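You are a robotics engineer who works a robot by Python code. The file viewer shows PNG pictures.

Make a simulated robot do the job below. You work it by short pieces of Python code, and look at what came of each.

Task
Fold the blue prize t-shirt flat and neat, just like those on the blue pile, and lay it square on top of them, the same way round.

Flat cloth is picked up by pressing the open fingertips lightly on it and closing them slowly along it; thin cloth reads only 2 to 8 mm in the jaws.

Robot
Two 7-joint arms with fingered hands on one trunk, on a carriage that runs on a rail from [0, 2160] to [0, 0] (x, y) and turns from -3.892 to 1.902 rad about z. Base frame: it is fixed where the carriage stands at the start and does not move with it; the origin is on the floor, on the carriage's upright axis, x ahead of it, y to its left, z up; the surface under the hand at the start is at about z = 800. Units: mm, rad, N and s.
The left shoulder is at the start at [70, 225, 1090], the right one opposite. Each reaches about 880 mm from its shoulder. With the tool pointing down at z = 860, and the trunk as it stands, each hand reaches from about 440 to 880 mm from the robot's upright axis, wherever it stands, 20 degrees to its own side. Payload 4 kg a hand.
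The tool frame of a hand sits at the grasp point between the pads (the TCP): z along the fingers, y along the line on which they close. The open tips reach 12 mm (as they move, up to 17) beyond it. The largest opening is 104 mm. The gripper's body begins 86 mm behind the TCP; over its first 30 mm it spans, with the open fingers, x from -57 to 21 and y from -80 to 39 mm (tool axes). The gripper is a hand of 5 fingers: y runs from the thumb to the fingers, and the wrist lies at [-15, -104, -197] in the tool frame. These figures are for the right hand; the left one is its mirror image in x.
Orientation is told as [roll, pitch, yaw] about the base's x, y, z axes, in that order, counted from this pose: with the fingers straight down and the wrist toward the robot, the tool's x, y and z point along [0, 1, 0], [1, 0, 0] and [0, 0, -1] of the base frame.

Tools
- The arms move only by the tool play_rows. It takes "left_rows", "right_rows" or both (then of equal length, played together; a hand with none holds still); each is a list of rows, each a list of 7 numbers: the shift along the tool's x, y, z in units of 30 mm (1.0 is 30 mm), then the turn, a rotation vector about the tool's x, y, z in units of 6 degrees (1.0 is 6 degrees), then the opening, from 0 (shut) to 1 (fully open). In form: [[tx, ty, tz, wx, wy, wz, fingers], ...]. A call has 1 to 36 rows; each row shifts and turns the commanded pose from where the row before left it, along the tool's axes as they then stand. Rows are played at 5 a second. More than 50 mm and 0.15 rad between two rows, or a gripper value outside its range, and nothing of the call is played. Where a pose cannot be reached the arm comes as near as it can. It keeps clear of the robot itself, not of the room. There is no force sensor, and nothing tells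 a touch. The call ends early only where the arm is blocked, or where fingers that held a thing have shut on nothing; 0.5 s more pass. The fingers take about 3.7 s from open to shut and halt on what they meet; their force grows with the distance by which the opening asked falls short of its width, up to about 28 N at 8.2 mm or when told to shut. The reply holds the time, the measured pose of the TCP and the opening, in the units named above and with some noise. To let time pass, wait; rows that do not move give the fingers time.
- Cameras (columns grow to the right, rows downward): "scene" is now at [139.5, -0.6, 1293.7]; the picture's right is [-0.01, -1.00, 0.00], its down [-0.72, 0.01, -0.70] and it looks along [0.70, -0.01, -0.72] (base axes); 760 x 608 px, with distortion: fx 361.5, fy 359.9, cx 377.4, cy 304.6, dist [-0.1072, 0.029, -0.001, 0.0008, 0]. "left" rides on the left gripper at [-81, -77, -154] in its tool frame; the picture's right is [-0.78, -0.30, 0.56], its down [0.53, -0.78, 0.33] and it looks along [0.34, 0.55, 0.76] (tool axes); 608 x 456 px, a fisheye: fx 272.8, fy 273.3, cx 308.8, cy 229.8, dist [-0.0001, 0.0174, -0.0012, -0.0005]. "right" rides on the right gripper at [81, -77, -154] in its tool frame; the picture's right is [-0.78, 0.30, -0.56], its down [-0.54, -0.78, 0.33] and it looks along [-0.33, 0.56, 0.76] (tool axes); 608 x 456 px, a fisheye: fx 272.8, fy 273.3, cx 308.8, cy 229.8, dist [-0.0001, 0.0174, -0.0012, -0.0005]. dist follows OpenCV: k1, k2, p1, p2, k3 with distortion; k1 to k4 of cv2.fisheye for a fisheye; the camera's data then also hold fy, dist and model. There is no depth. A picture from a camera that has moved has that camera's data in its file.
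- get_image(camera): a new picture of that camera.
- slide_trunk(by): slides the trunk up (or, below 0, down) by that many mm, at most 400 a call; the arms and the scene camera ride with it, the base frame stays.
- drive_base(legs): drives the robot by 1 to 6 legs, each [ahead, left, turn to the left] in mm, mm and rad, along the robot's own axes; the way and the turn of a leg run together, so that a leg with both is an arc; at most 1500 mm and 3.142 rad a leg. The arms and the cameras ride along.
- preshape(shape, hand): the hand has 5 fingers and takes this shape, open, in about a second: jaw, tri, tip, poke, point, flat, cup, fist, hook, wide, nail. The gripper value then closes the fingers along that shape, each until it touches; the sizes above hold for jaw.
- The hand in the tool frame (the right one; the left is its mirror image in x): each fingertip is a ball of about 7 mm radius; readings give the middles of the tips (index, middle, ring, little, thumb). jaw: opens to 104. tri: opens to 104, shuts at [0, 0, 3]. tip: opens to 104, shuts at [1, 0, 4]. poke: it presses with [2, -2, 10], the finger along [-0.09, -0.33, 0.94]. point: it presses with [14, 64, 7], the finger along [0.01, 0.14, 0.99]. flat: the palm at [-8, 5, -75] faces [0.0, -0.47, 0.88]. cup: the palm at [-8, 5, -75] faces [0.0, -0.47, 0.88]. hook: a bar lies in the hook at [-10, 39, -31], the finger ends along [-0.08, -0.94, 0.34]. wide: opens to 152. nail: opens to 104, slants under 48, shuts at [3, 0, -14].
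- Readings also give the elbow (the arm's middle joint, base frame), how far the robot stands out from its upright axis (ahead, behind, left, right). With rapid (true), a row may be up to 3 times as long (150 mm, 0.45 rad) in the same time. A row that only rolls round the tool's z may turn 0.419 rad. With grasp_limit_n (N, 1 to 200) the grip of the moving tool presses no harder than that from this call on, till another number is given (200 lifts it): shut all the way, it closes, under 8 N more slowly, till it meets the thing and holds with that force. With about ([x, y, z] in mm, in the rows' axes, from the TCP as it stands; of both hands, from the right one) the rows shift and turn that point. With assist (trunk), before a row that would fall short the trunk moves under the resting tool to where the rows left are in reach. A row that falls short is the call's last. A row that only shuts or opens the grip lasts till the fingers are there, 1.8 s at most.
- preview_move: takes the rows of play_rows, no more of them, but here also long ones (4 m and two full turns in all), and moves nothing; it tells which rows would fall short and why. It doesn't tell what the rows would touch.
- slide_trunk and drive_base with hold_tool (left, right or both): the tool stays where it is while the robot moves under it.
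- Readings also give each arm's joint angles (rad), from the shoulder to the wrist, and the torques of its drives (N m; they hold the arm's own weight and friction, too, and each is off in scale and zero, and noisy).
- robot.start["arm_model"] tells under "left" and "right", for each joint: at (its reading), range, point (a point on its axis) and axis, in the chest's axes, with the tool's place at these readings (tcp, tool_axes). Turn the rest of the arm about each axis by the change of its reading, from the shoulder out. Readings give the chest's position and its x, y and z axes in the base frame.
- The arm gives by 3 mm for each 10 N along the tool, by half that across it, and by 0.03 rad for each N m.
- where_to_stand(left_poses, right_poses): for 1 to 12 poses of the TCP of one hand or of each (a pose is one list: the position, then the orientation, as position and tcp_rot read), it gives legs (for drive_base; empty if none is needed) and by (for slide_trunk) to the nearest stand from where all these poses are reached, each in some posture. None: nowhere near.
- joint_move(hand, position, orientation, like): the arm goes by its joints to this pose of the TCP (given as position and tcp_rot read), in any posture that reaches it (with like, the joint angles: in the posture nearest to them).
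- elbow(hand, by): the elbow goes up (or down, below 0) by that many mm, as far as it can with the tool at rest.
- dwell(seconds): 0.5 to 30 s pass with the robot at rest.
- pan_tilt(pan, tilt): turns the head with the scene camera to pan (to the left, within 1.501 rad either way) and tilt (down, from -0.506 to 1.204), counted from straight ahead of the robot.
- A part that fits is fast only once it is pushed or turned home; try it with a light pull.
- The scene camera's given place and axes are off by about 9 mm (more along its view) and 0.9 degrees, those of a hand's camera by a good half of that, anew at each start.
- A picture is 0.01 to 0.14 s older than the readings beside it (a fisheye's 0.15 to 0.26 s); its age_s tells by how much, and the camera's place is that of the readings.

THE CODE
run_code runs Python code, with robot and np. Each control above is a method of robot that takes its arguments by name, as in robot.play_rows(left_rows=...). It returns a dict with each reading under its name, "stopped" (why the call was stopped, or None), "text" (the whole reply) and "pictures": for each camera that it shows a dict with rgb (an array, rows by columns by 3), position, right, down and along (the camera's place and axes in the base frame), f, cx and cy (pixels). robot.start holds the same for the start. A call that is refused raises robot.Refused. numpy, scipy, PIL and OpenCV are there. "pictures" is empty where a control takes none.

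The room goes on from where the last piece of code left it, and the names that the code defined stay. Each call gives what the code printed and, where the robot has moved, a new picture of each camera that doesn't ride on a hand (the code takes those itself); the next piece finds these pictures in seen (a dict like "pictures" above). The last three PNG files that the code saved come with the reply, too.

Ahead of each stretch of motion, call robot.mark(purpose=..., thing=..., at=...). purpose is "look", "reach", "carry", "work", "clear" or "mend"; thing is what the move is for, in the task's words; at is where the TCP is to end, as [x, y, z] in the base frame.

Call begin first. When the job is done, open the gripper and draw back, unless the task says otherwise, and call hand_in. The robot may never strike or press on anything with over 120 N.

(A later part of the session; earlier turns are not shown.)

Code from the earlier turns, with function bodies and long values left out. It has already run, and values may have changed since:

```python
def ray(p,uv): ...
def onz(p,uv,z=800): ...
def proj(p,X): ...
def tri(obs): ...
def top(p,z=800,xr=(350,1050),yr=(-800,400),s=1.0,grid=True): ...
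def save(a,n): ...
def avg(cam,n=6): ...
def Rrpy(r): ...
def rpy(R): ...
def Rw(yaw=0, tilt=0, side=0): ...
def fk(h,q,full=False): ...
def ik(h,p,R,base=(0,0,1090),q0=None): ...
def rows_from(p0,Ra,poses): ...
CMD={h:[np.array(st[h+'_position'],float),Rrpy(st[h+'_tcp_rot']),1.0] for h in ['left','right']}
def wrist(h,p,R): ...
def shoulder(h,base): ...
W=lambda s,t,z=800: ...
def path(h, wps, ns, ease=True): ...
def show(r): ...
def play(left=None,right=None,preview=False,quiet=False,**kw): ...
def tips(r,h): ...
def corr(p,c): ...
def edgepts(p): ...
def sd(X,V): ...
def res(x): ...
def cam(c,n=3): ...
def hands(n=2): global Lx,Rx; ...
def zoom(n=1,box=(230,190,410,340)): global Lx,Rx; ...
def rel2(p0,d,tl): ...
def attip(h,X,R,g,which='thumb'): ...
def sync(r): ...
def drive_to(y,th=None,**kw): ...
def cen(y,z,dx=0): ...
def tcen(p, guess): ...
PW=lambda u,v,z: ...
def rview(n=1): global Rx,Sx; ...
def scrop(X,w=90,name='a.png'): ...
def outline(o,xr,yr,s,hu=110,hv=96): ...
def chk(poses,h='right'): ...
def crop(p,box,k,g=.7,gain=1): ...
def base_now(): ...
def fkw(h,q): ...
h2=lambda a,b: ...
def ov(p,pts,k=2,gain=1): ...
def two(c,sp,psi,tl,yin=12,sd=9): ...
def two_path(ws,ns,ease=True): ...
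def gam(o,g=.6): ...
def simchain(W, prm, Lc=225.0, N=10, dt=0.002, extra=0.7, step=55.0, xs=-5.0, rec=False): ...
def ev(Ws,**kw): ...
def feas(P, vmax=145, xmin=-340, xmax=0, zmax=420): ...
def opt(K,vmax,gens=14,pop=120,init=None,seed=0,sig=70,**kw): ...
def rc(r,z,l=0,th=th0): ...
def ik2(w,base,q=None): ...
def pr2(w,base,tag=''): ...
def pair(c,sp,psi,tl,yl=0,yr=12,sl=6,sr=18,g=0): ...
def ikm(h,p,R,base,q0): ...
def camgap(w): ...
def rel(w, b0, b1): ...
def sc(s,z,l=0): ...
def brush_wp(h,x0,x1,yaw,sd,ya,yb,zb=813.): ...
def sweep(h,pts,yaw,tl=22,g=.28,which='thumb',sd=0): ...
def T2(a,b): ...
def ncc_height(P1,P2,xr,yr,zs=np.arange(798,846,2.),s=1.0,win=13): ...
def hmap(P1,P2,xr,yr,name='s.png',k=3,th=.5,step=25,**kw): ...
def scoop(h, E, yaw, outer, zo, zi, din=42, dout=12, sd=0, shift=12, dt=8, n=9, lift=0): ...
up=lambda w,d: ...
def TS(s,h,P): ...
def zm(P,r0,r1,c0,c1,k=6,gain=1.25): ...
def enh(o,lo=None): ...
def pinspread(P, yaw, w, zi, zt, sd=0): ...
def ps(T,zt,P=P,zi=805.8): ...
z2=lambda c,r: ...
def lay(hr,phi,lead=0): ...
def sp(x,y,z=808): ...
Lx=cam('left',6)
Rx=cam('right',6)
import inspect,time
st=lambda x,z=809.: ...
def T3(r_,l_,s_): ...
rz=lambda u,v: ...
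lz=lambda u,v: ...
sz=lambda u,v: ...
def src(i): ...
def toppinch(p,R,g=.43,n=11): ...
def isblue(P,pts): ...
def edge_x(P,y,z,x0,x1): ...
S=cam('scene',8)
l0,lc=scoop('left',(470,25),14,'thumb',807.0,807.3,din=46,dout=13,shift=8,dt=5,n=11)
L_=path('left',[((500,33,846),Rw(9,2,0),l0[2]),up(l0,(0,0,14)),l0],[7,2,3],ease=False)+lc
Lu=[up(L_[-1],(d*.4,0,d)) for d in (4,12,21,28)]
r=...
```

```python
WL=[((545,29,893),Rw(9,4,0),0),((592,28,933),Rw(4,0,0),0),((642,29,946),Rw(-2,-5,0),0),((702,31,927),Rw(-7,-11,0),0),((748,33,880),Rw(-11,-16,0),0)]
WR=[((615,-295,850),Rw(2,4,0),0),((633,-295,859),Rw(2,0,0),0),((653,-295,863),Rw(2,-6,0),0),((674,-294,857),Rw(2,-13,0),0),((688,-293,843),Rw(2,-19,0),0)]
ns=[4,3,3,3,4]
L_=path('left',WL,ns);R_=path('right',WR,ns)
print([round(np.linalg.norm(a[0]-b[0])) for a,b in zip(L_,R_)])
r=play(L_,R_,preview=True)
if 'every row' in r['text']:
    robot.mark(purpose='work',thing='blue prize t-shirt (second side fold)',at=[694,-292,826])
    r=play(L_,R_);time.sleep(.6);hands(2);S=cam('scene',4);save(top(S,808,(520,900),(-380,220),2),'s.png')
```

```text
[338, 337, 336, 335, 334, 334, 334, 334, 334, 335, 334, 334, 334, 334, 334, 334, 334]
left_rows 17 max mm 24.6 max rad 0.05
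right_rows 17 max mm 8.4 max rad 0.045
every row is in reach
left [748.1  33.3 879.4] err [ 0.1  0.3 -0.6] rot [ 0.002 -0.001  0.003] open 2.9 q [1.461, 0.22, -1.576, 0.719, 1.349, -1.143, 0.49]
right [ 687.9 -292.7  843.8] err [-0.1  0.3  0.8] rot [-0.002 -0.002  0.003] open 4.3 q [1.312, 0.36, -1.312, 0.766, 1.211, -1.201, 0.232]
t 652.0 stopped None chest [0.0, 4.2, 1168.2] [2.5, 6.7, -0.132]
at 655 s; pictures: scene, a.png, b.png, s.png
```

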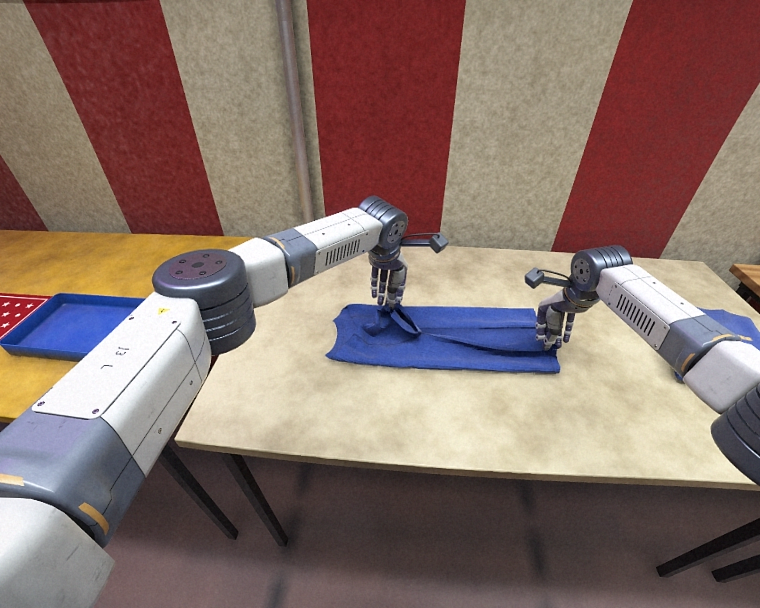

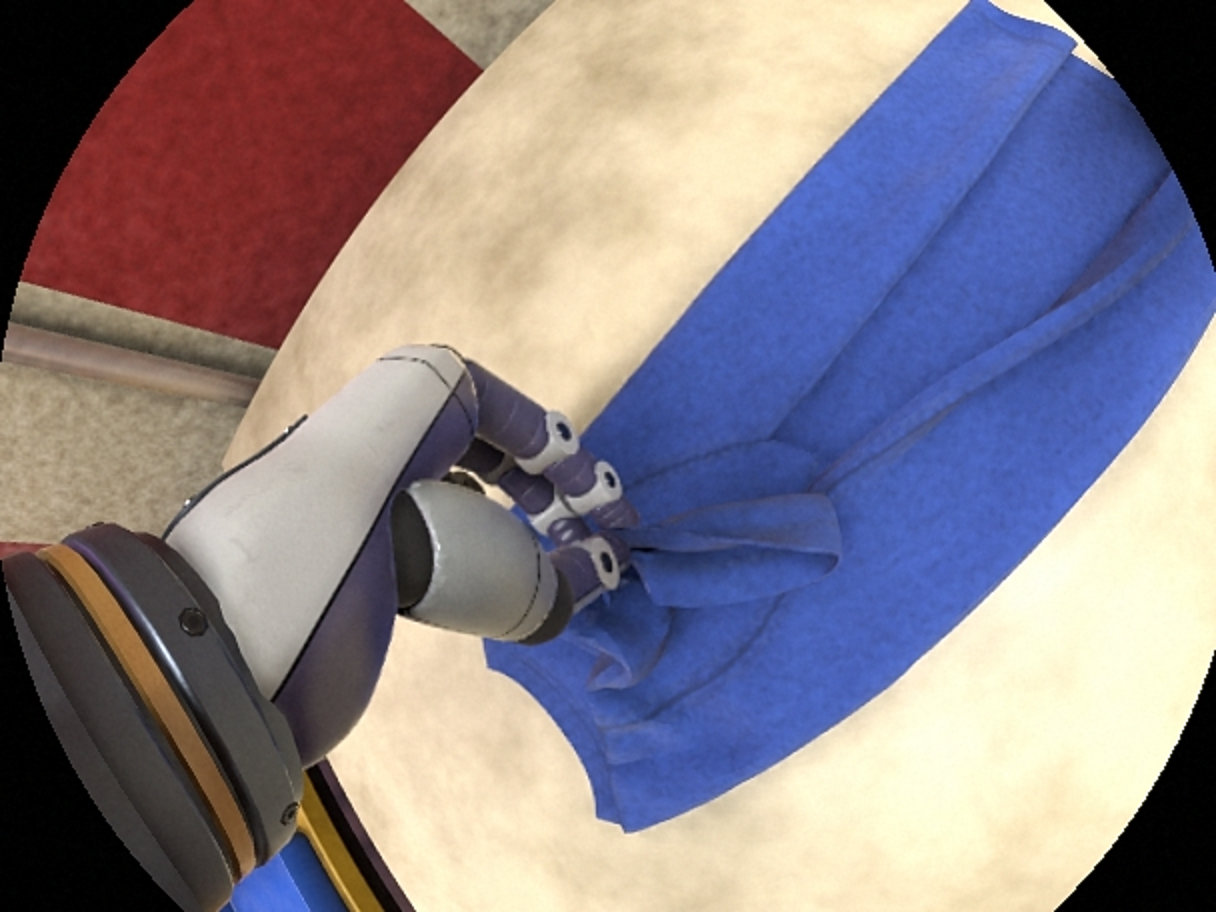

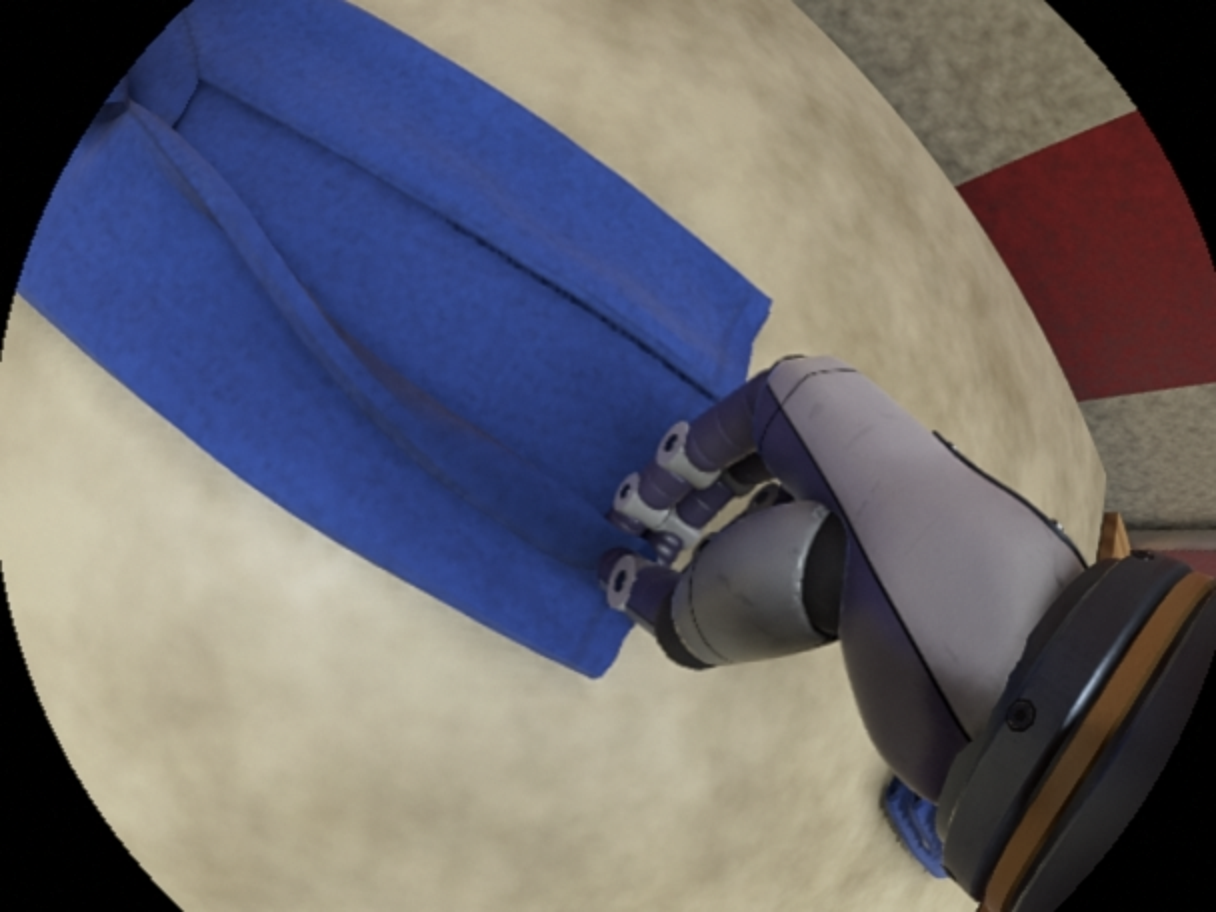

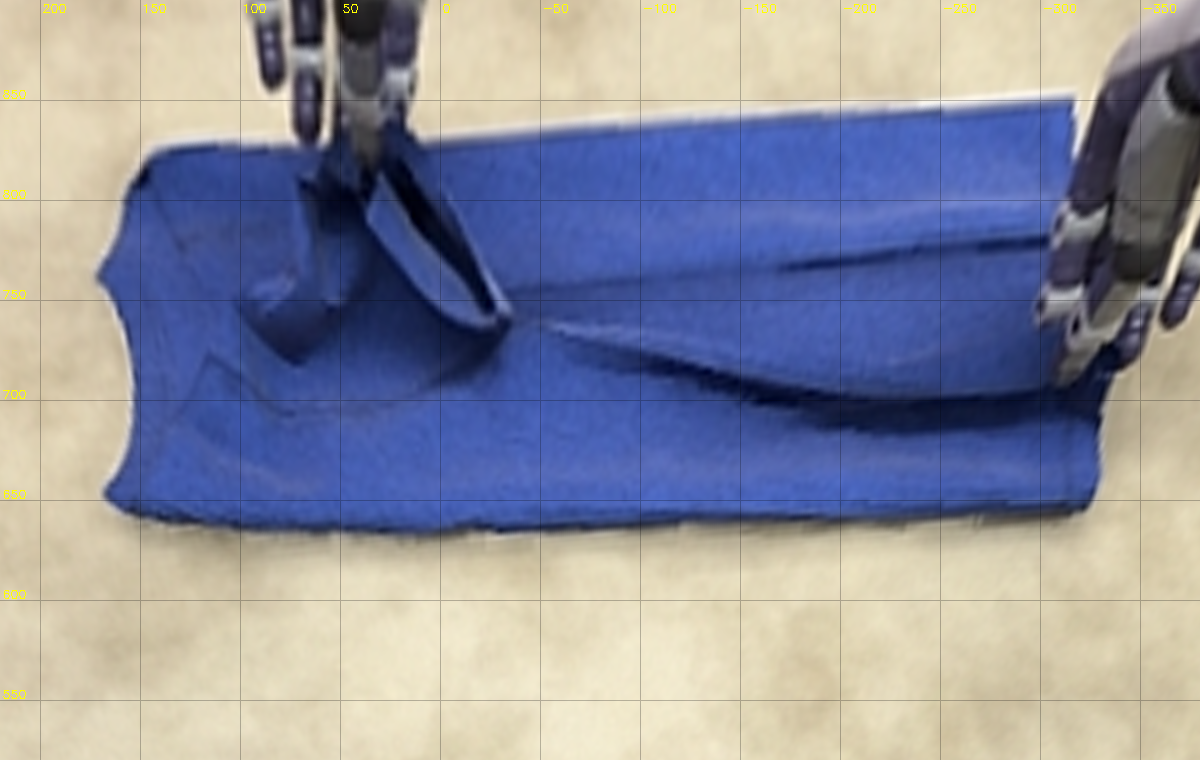

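```python
WL=[((765,39,850),Rw(-13,-18,0),0),((773,42,827),Rw(-14,-20,0),0)]
WR=[((701,-293,834),Rw(2,-23,0),0),((711,-293,824),Rw(2,-26,0),0)]
L_=path('left',WL,[3,3]);R_=path('right',WR,[3,3])
r=play(L_,R_,preview=True)
if 'every row' in r['text']:
    robot.mark(purpose='work',thing='blue prize t-shirt (second side fold)',at=[711,-293,824])
    r=play(L_,R_);time.sleep(.6);hands(4);S=cam('scene',4);save(top(S,812,(560,900),(-380,220),2),'s.png')
```

```text
left_rows 6 max mm 14.9 max rad 0.02
right_rows 6 max mm 6.6 max rad 0.028
left hand would fall short: row 4, 5 (row 4: the arm is stretched; short by 8.0 mm and 0.017 rad; no clear posture reaches the last pose from here; it does with the tool turned by [0.244, -0.436, -0.122] rad about the base axes; with assist the robot looks for a place from which the rows are in reach)
right hand would fall short: row 4, 5 (row 4: the arm is stretched; short by 4.0 mm and 0.017 rad; no clear posture reaches the last pose from here; it does with the tool turned by [0.017, -0.524, 0.0] rad about the base axes; with assist the robot looks for a place from which the rows are in reach)
at 657 s; pictures: scene
```

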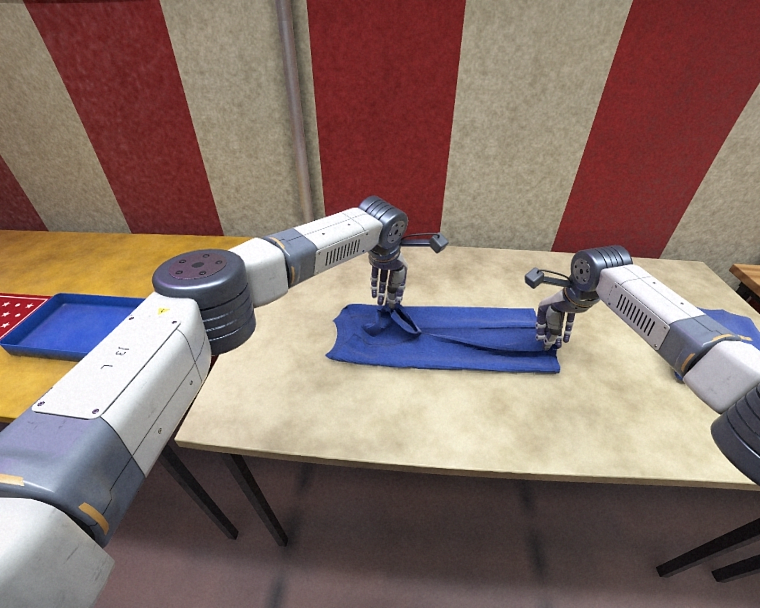

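```python
WL=[((765,39,850),Rw(-13,-13,0),0),((773,42,828),Rw(-14,-10,0),0)]
WR=[((701,-293,834),Rw(2,-19,0),0),((711,-293,824),Rw(2,-18,0),0)]
L_=path('left',WL,[3,3]);R_=path('right',WR,[3,3])
r=play(L_,R_,preview=True)
if 'every row' in r['text']:
    robot.mark(purpose='work',thing='blue prize t-shirt (second side fold)',at=[711,-293,824])
    r=play(L_,R_);time.sleep(.6);hands(4);S=cam('scene',4);save(top(S,812,(560,900),(-380,220),2),'s.png')
```

```text
left_rows 6 max mm 15.0 max rad 0.026
right_rows 6 max mm 6.6 max rad 0.007
every row is in reach
left [773.5  42.1 828.2] err [0.5 0.1 0.2] rot [ 0.003  0.003 -0.   ] open 2.9 q [1.365, 0.192, -1.555, 0.602, 1.307, -0.949, 0.37]
right [ 710.5 -293.7  824. ] err [-0.5 -0.7  0. ] rot [-0.     0.002  0.002] open 4.3 q [1.314, 0.222, -1.288, 0.482, 1.229, -1.122, 0.082]
t 661.4 stopped None chest [-0.1, 3.9, 1168.2] [2.5, 6.7, -0.132]
at 664 s; pictures: scene, a.png, b.png, s.png
```

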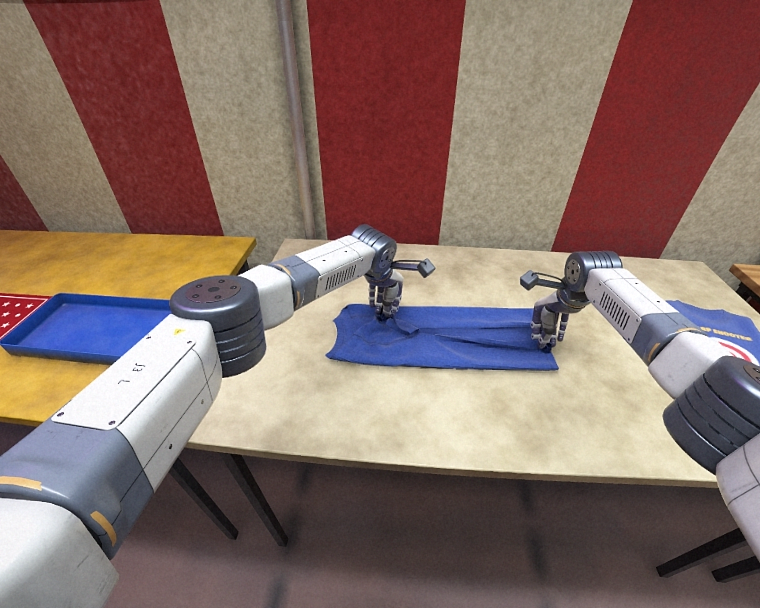

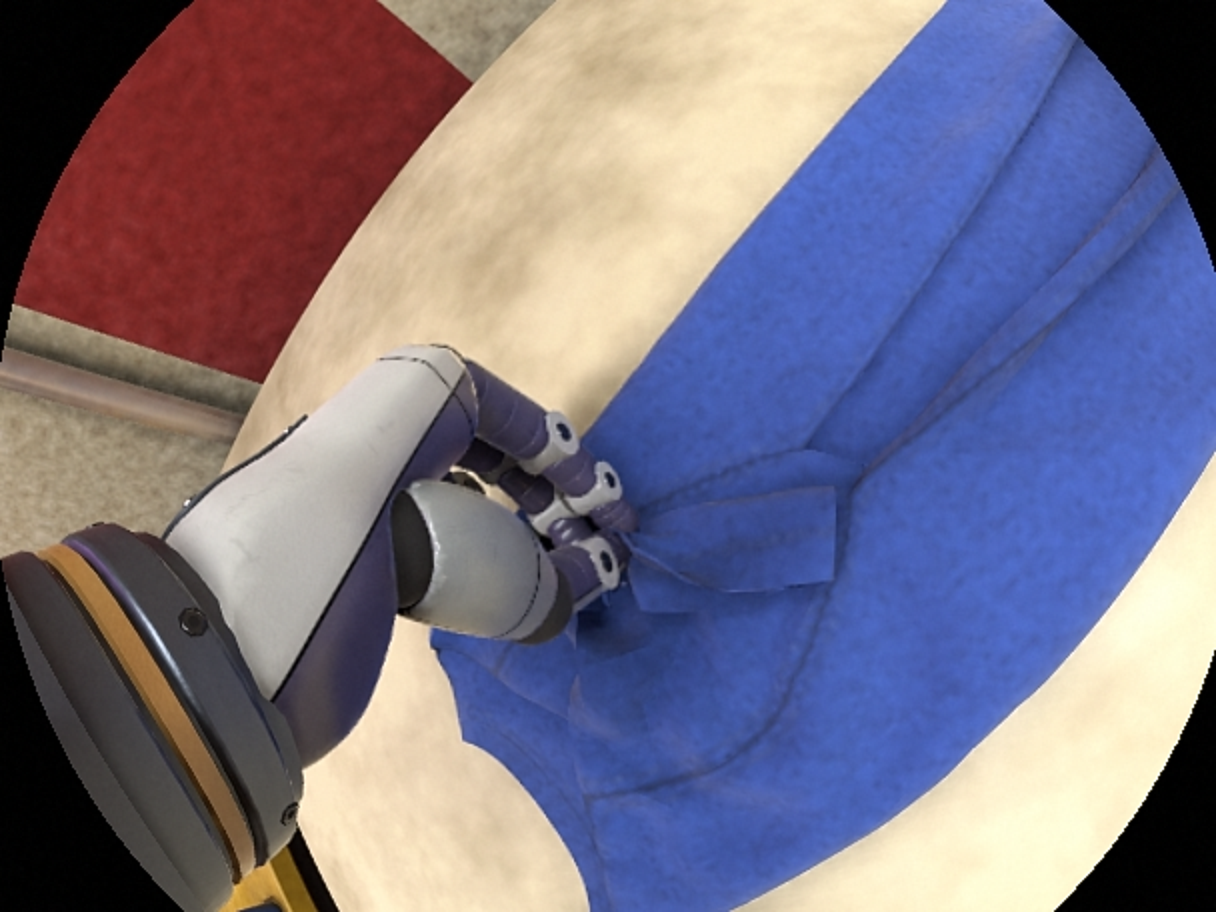

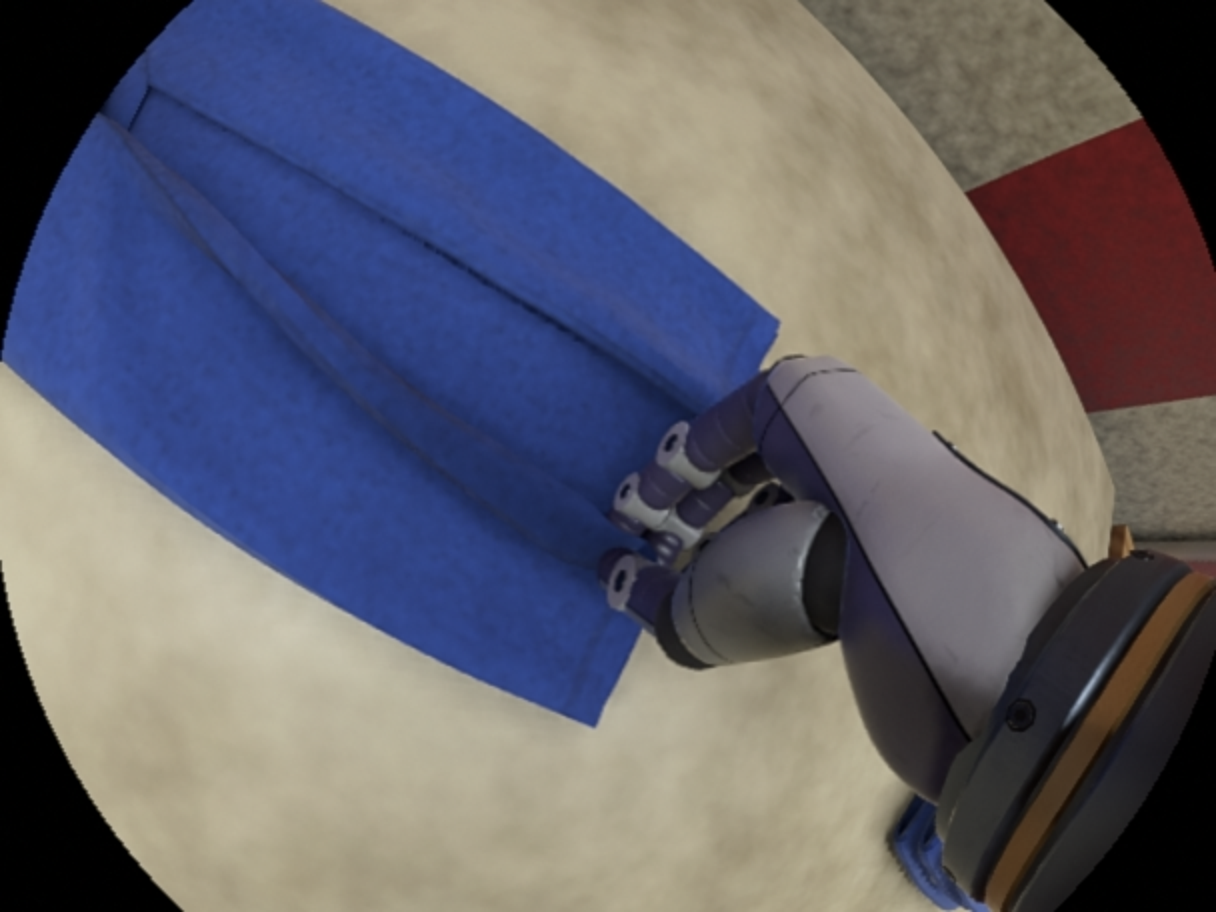

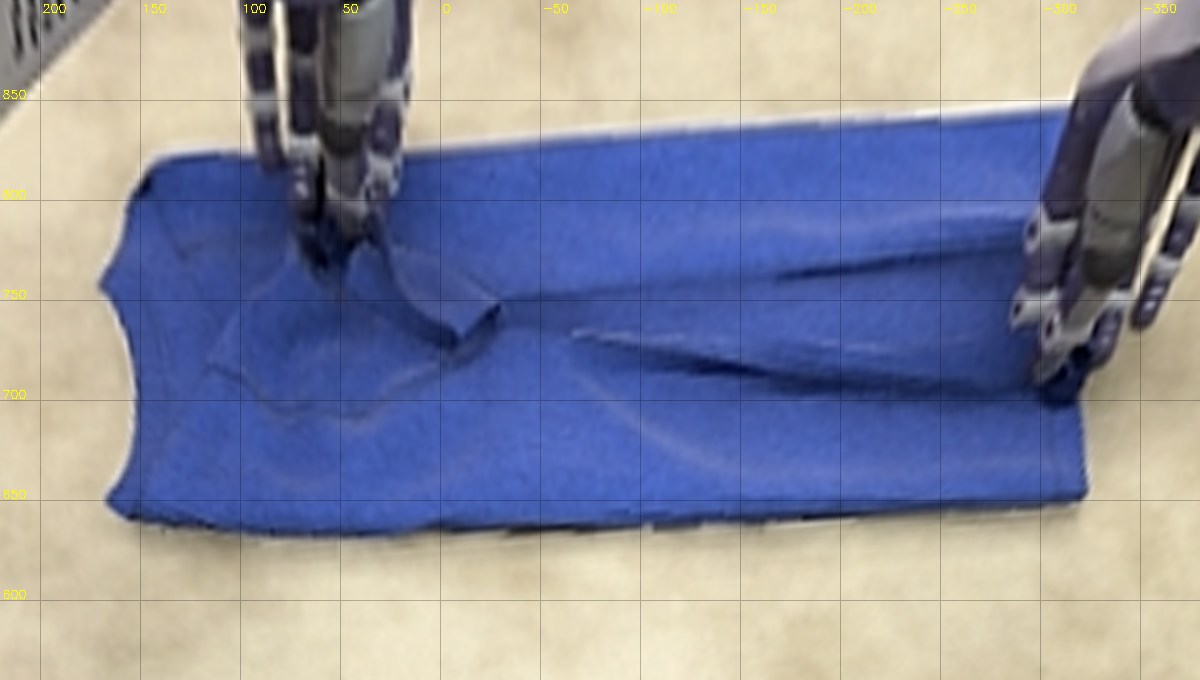

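```python
tr=tips(r,'right')[4];tl_=tips(r,'left')[4];print(tr,tl_)
WR=[attip('right',(707,-293,823),Rw(2,0,0),.14),attip('right',(712,-293,822),Rw(2,13,0),.25),attip('right',(752,-292,820.5),Rw(2,18,0),.25),attip('right',(760,-292,850),Rw(2,16,0),.28)]
WL=[attip('left',(768,43,828),Rw(-14,4,0),.14),attip('left',(771,42,827),Rw(-14,14,0),.25),attip('left',(796,38,827),Rw(-14,18,0),.25),attip('left',(790,42,862),Rw(-14,16,0),.28)]
ns=[3,3,5,3]
L_=path('left',WL,ns,ease=False);R_=path('right',WR,ns,ease=False)
r=play(L_,R_,preview=True)
if 'every row' in r['text']:
    robot.mark(purpose='work',thing='blue prize t-shirt (smooth cuff and hem edge)',at=[float(v) for v in WR[-1][0]])
    r=play(L_,R_);time.sleep(.6);hands(4);S=cam('scene',4);save(top(S,812,(560,900),(-380,220),2),'s.png')
```

```text
[ 707.81784578 -292.29825768  824.64897399] [772.41541712  42.26593542 828.9043759 ]
left_rows 14 max mm 16.3 max rad 0.081
right_rows 14 max mm 13.7 max rad 0.105
every row is in reach
left [809.7  37.4 870.7] err [-0.1  0.3 -0.3] rot [-0.001  0.003 -0.   ] open 27.0 q [1.375, 0.403, -1.651, 1.021, 0.756, -0.625, 0.972]
right [ 780.4 -291.3  859.3] err [ 0.  -0.   0.3] rot [-0.005 -0.006  0.001] open 27.8 q [1.23, 0.443, -1.353, 0.915, 0.846, -0.572, 0.55]
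t 670.2 stopped None chest [-0.1, 4.2, 1169.0] [2.5, 6.7, -0.132]
at 671 s; pictures: scene, a.png, b.png, s.png
```

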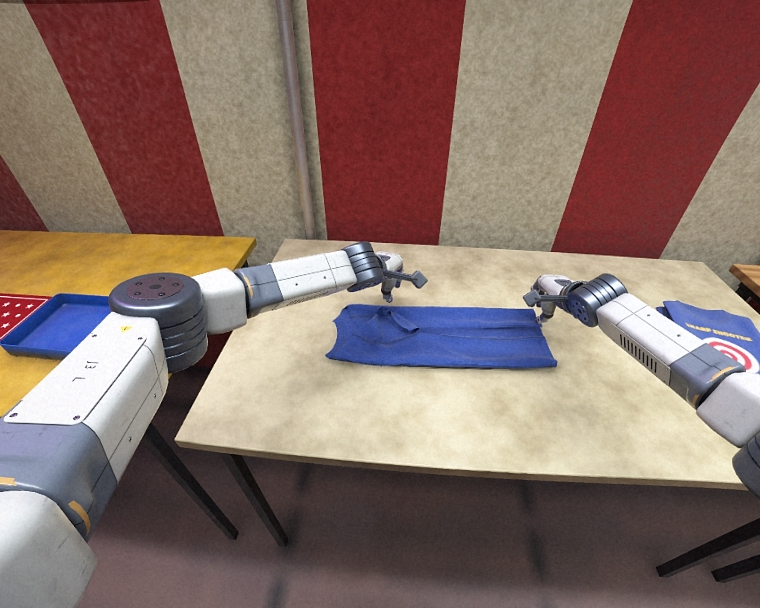

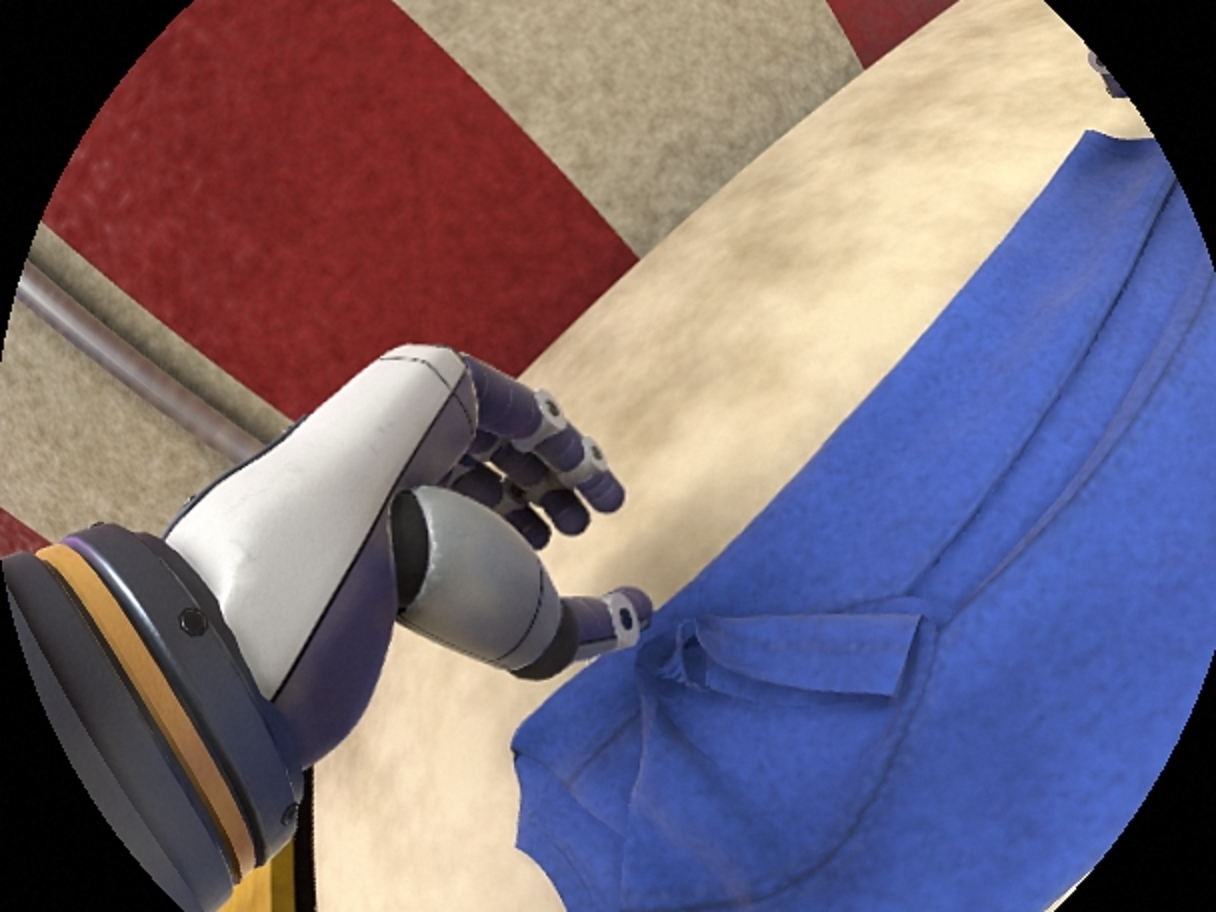

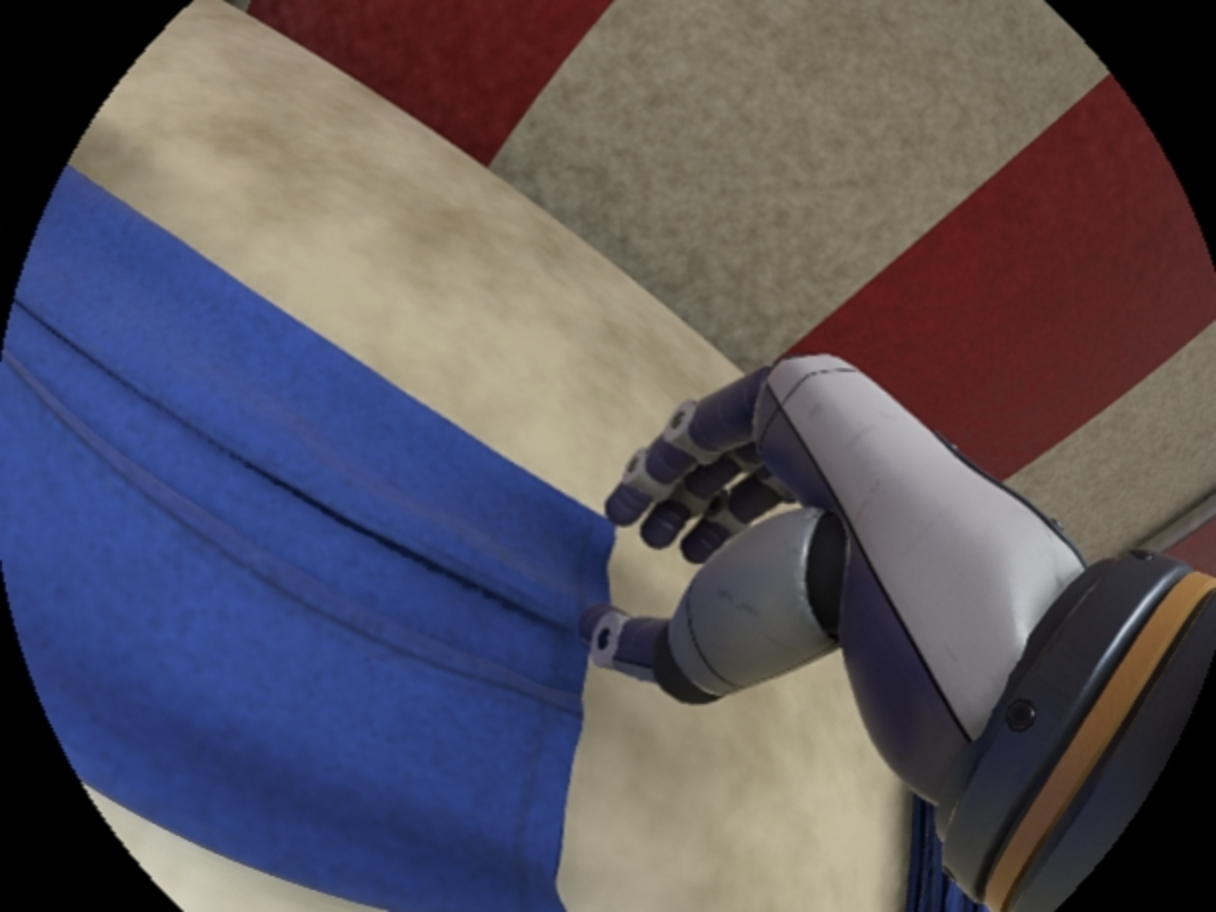

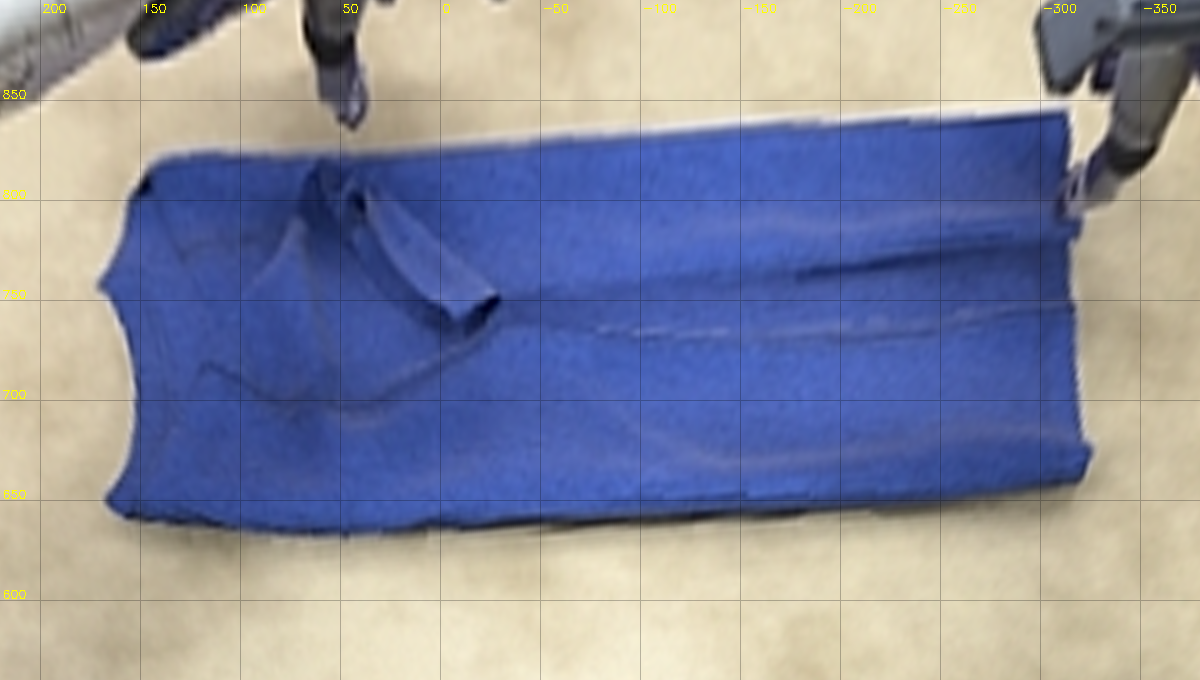

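```python
hands(8);S=cam('scene',8)
save(zm(Lx,270,420,280,500,6,1.5),'a.png');save(zm(S,298,350,350,435,14,1.5),'s.png')
Z,C=hmap(Lx,S,(660,850),(-70,130),name='b.png',k=6,step=8)
```

```text
at 671 s; pictures: a.png, s.png, b.png
```

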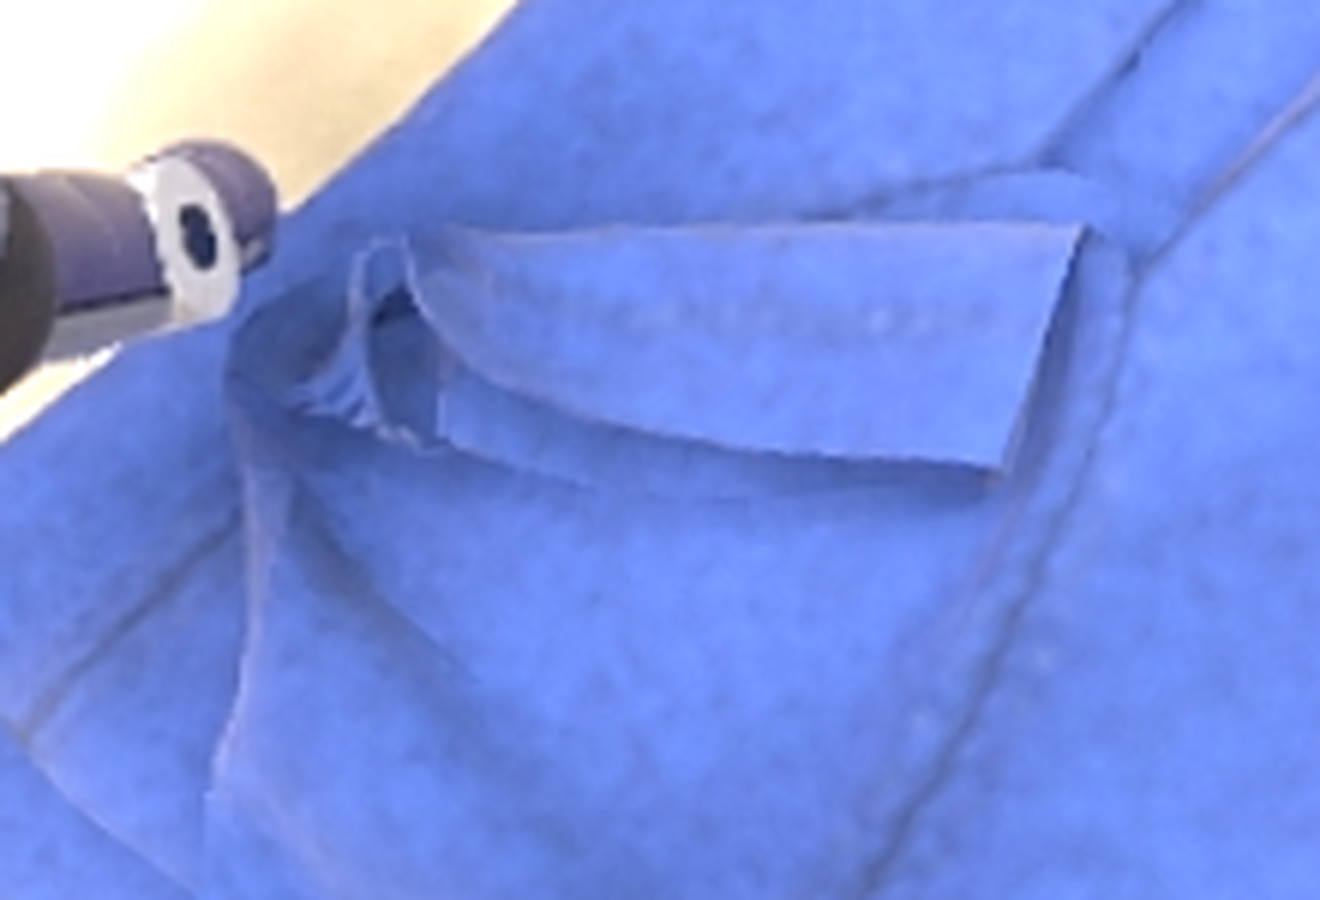

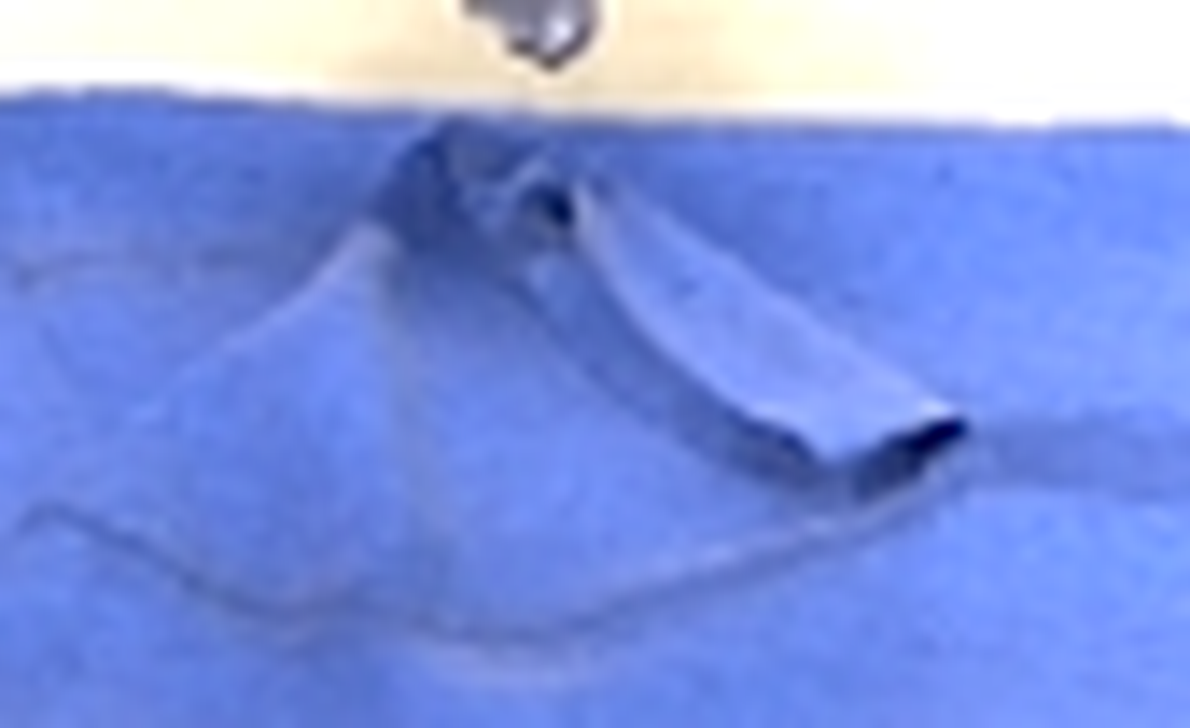

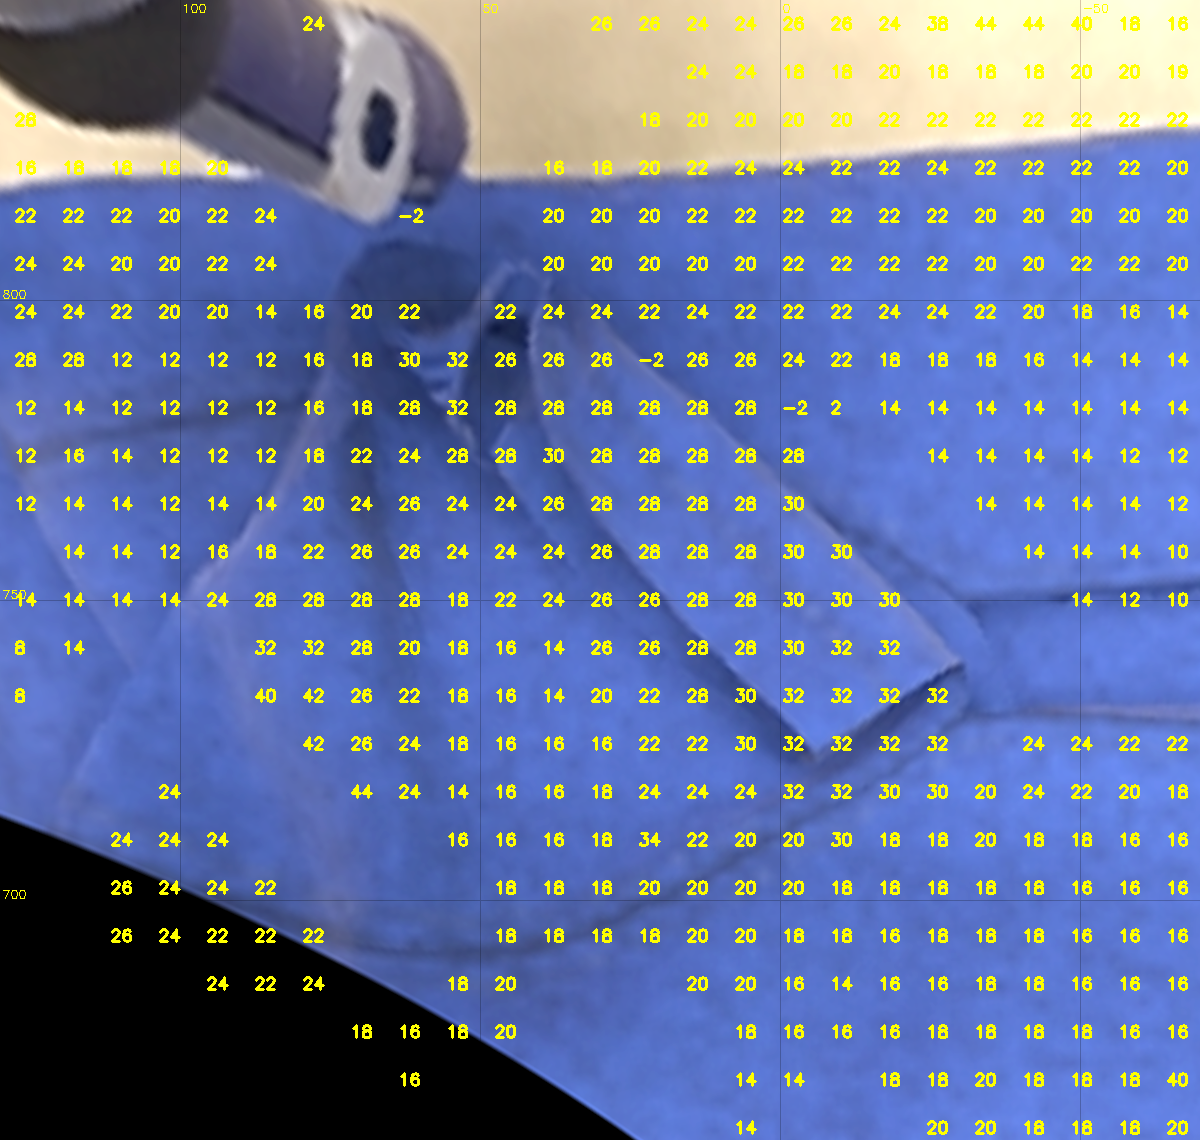

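```python
Rb=Rw(-36,20,0)
WL=[attip('left',(738,48,850),Rw(-28,18,0),.28),attip('left',(729,40,826),Rb,.28),attip('left',(748,23,824),Rb,.28),attip('left',(772,2,825.5),Rb,.28),attip('left',(794,-18,827),Rb,.28),attip('left',(792,-10,862),Rw(-34,18,0),.28)]
L_=path('left',WL,[4,3,3,3,3,3],ease=False)
print(min(camgap((a,CMD['right'])) for a in L_))
r=play(L_,preview=True)
if 'every row' in r['text']:
    robot.mark(purpose='work',thing='blue prize t-shirt (smooth the cuff)',at=[float(v) for v in WL[-2][0]])
    r=play(L_);time.sleep(.6);hands(4);S=cam('scene',4);save(top(S,812,(560,900),(-380,220),2),'s.png')
```

```text
190.82378042964697
left_rows 19 max mm 18.3 max rad 0.062
every row is in reach
left [808.6 -21.  870.7] err [-0.   0.2 -1. ] rot [0. 0. 0.] open 27.0 q [1.529, 0.267, -2.068, 0.848, 1.651, -0.216, 0.272]
right [ 780.2 -291.2  859.4] err [-0.2  0.1  0.4] rot [-0.003 -0.006  0.001] open 27.8 q [1.23, 0.443, -1.353, 0.915, 0.845, -0.572, 0.552]
t 674.8 stopped None chest [-0.1, 4.2, 1169.0] [2.5, 6.7, -0.132]
at 675 s; pictures: scene, a.png, b.png, s.png
```

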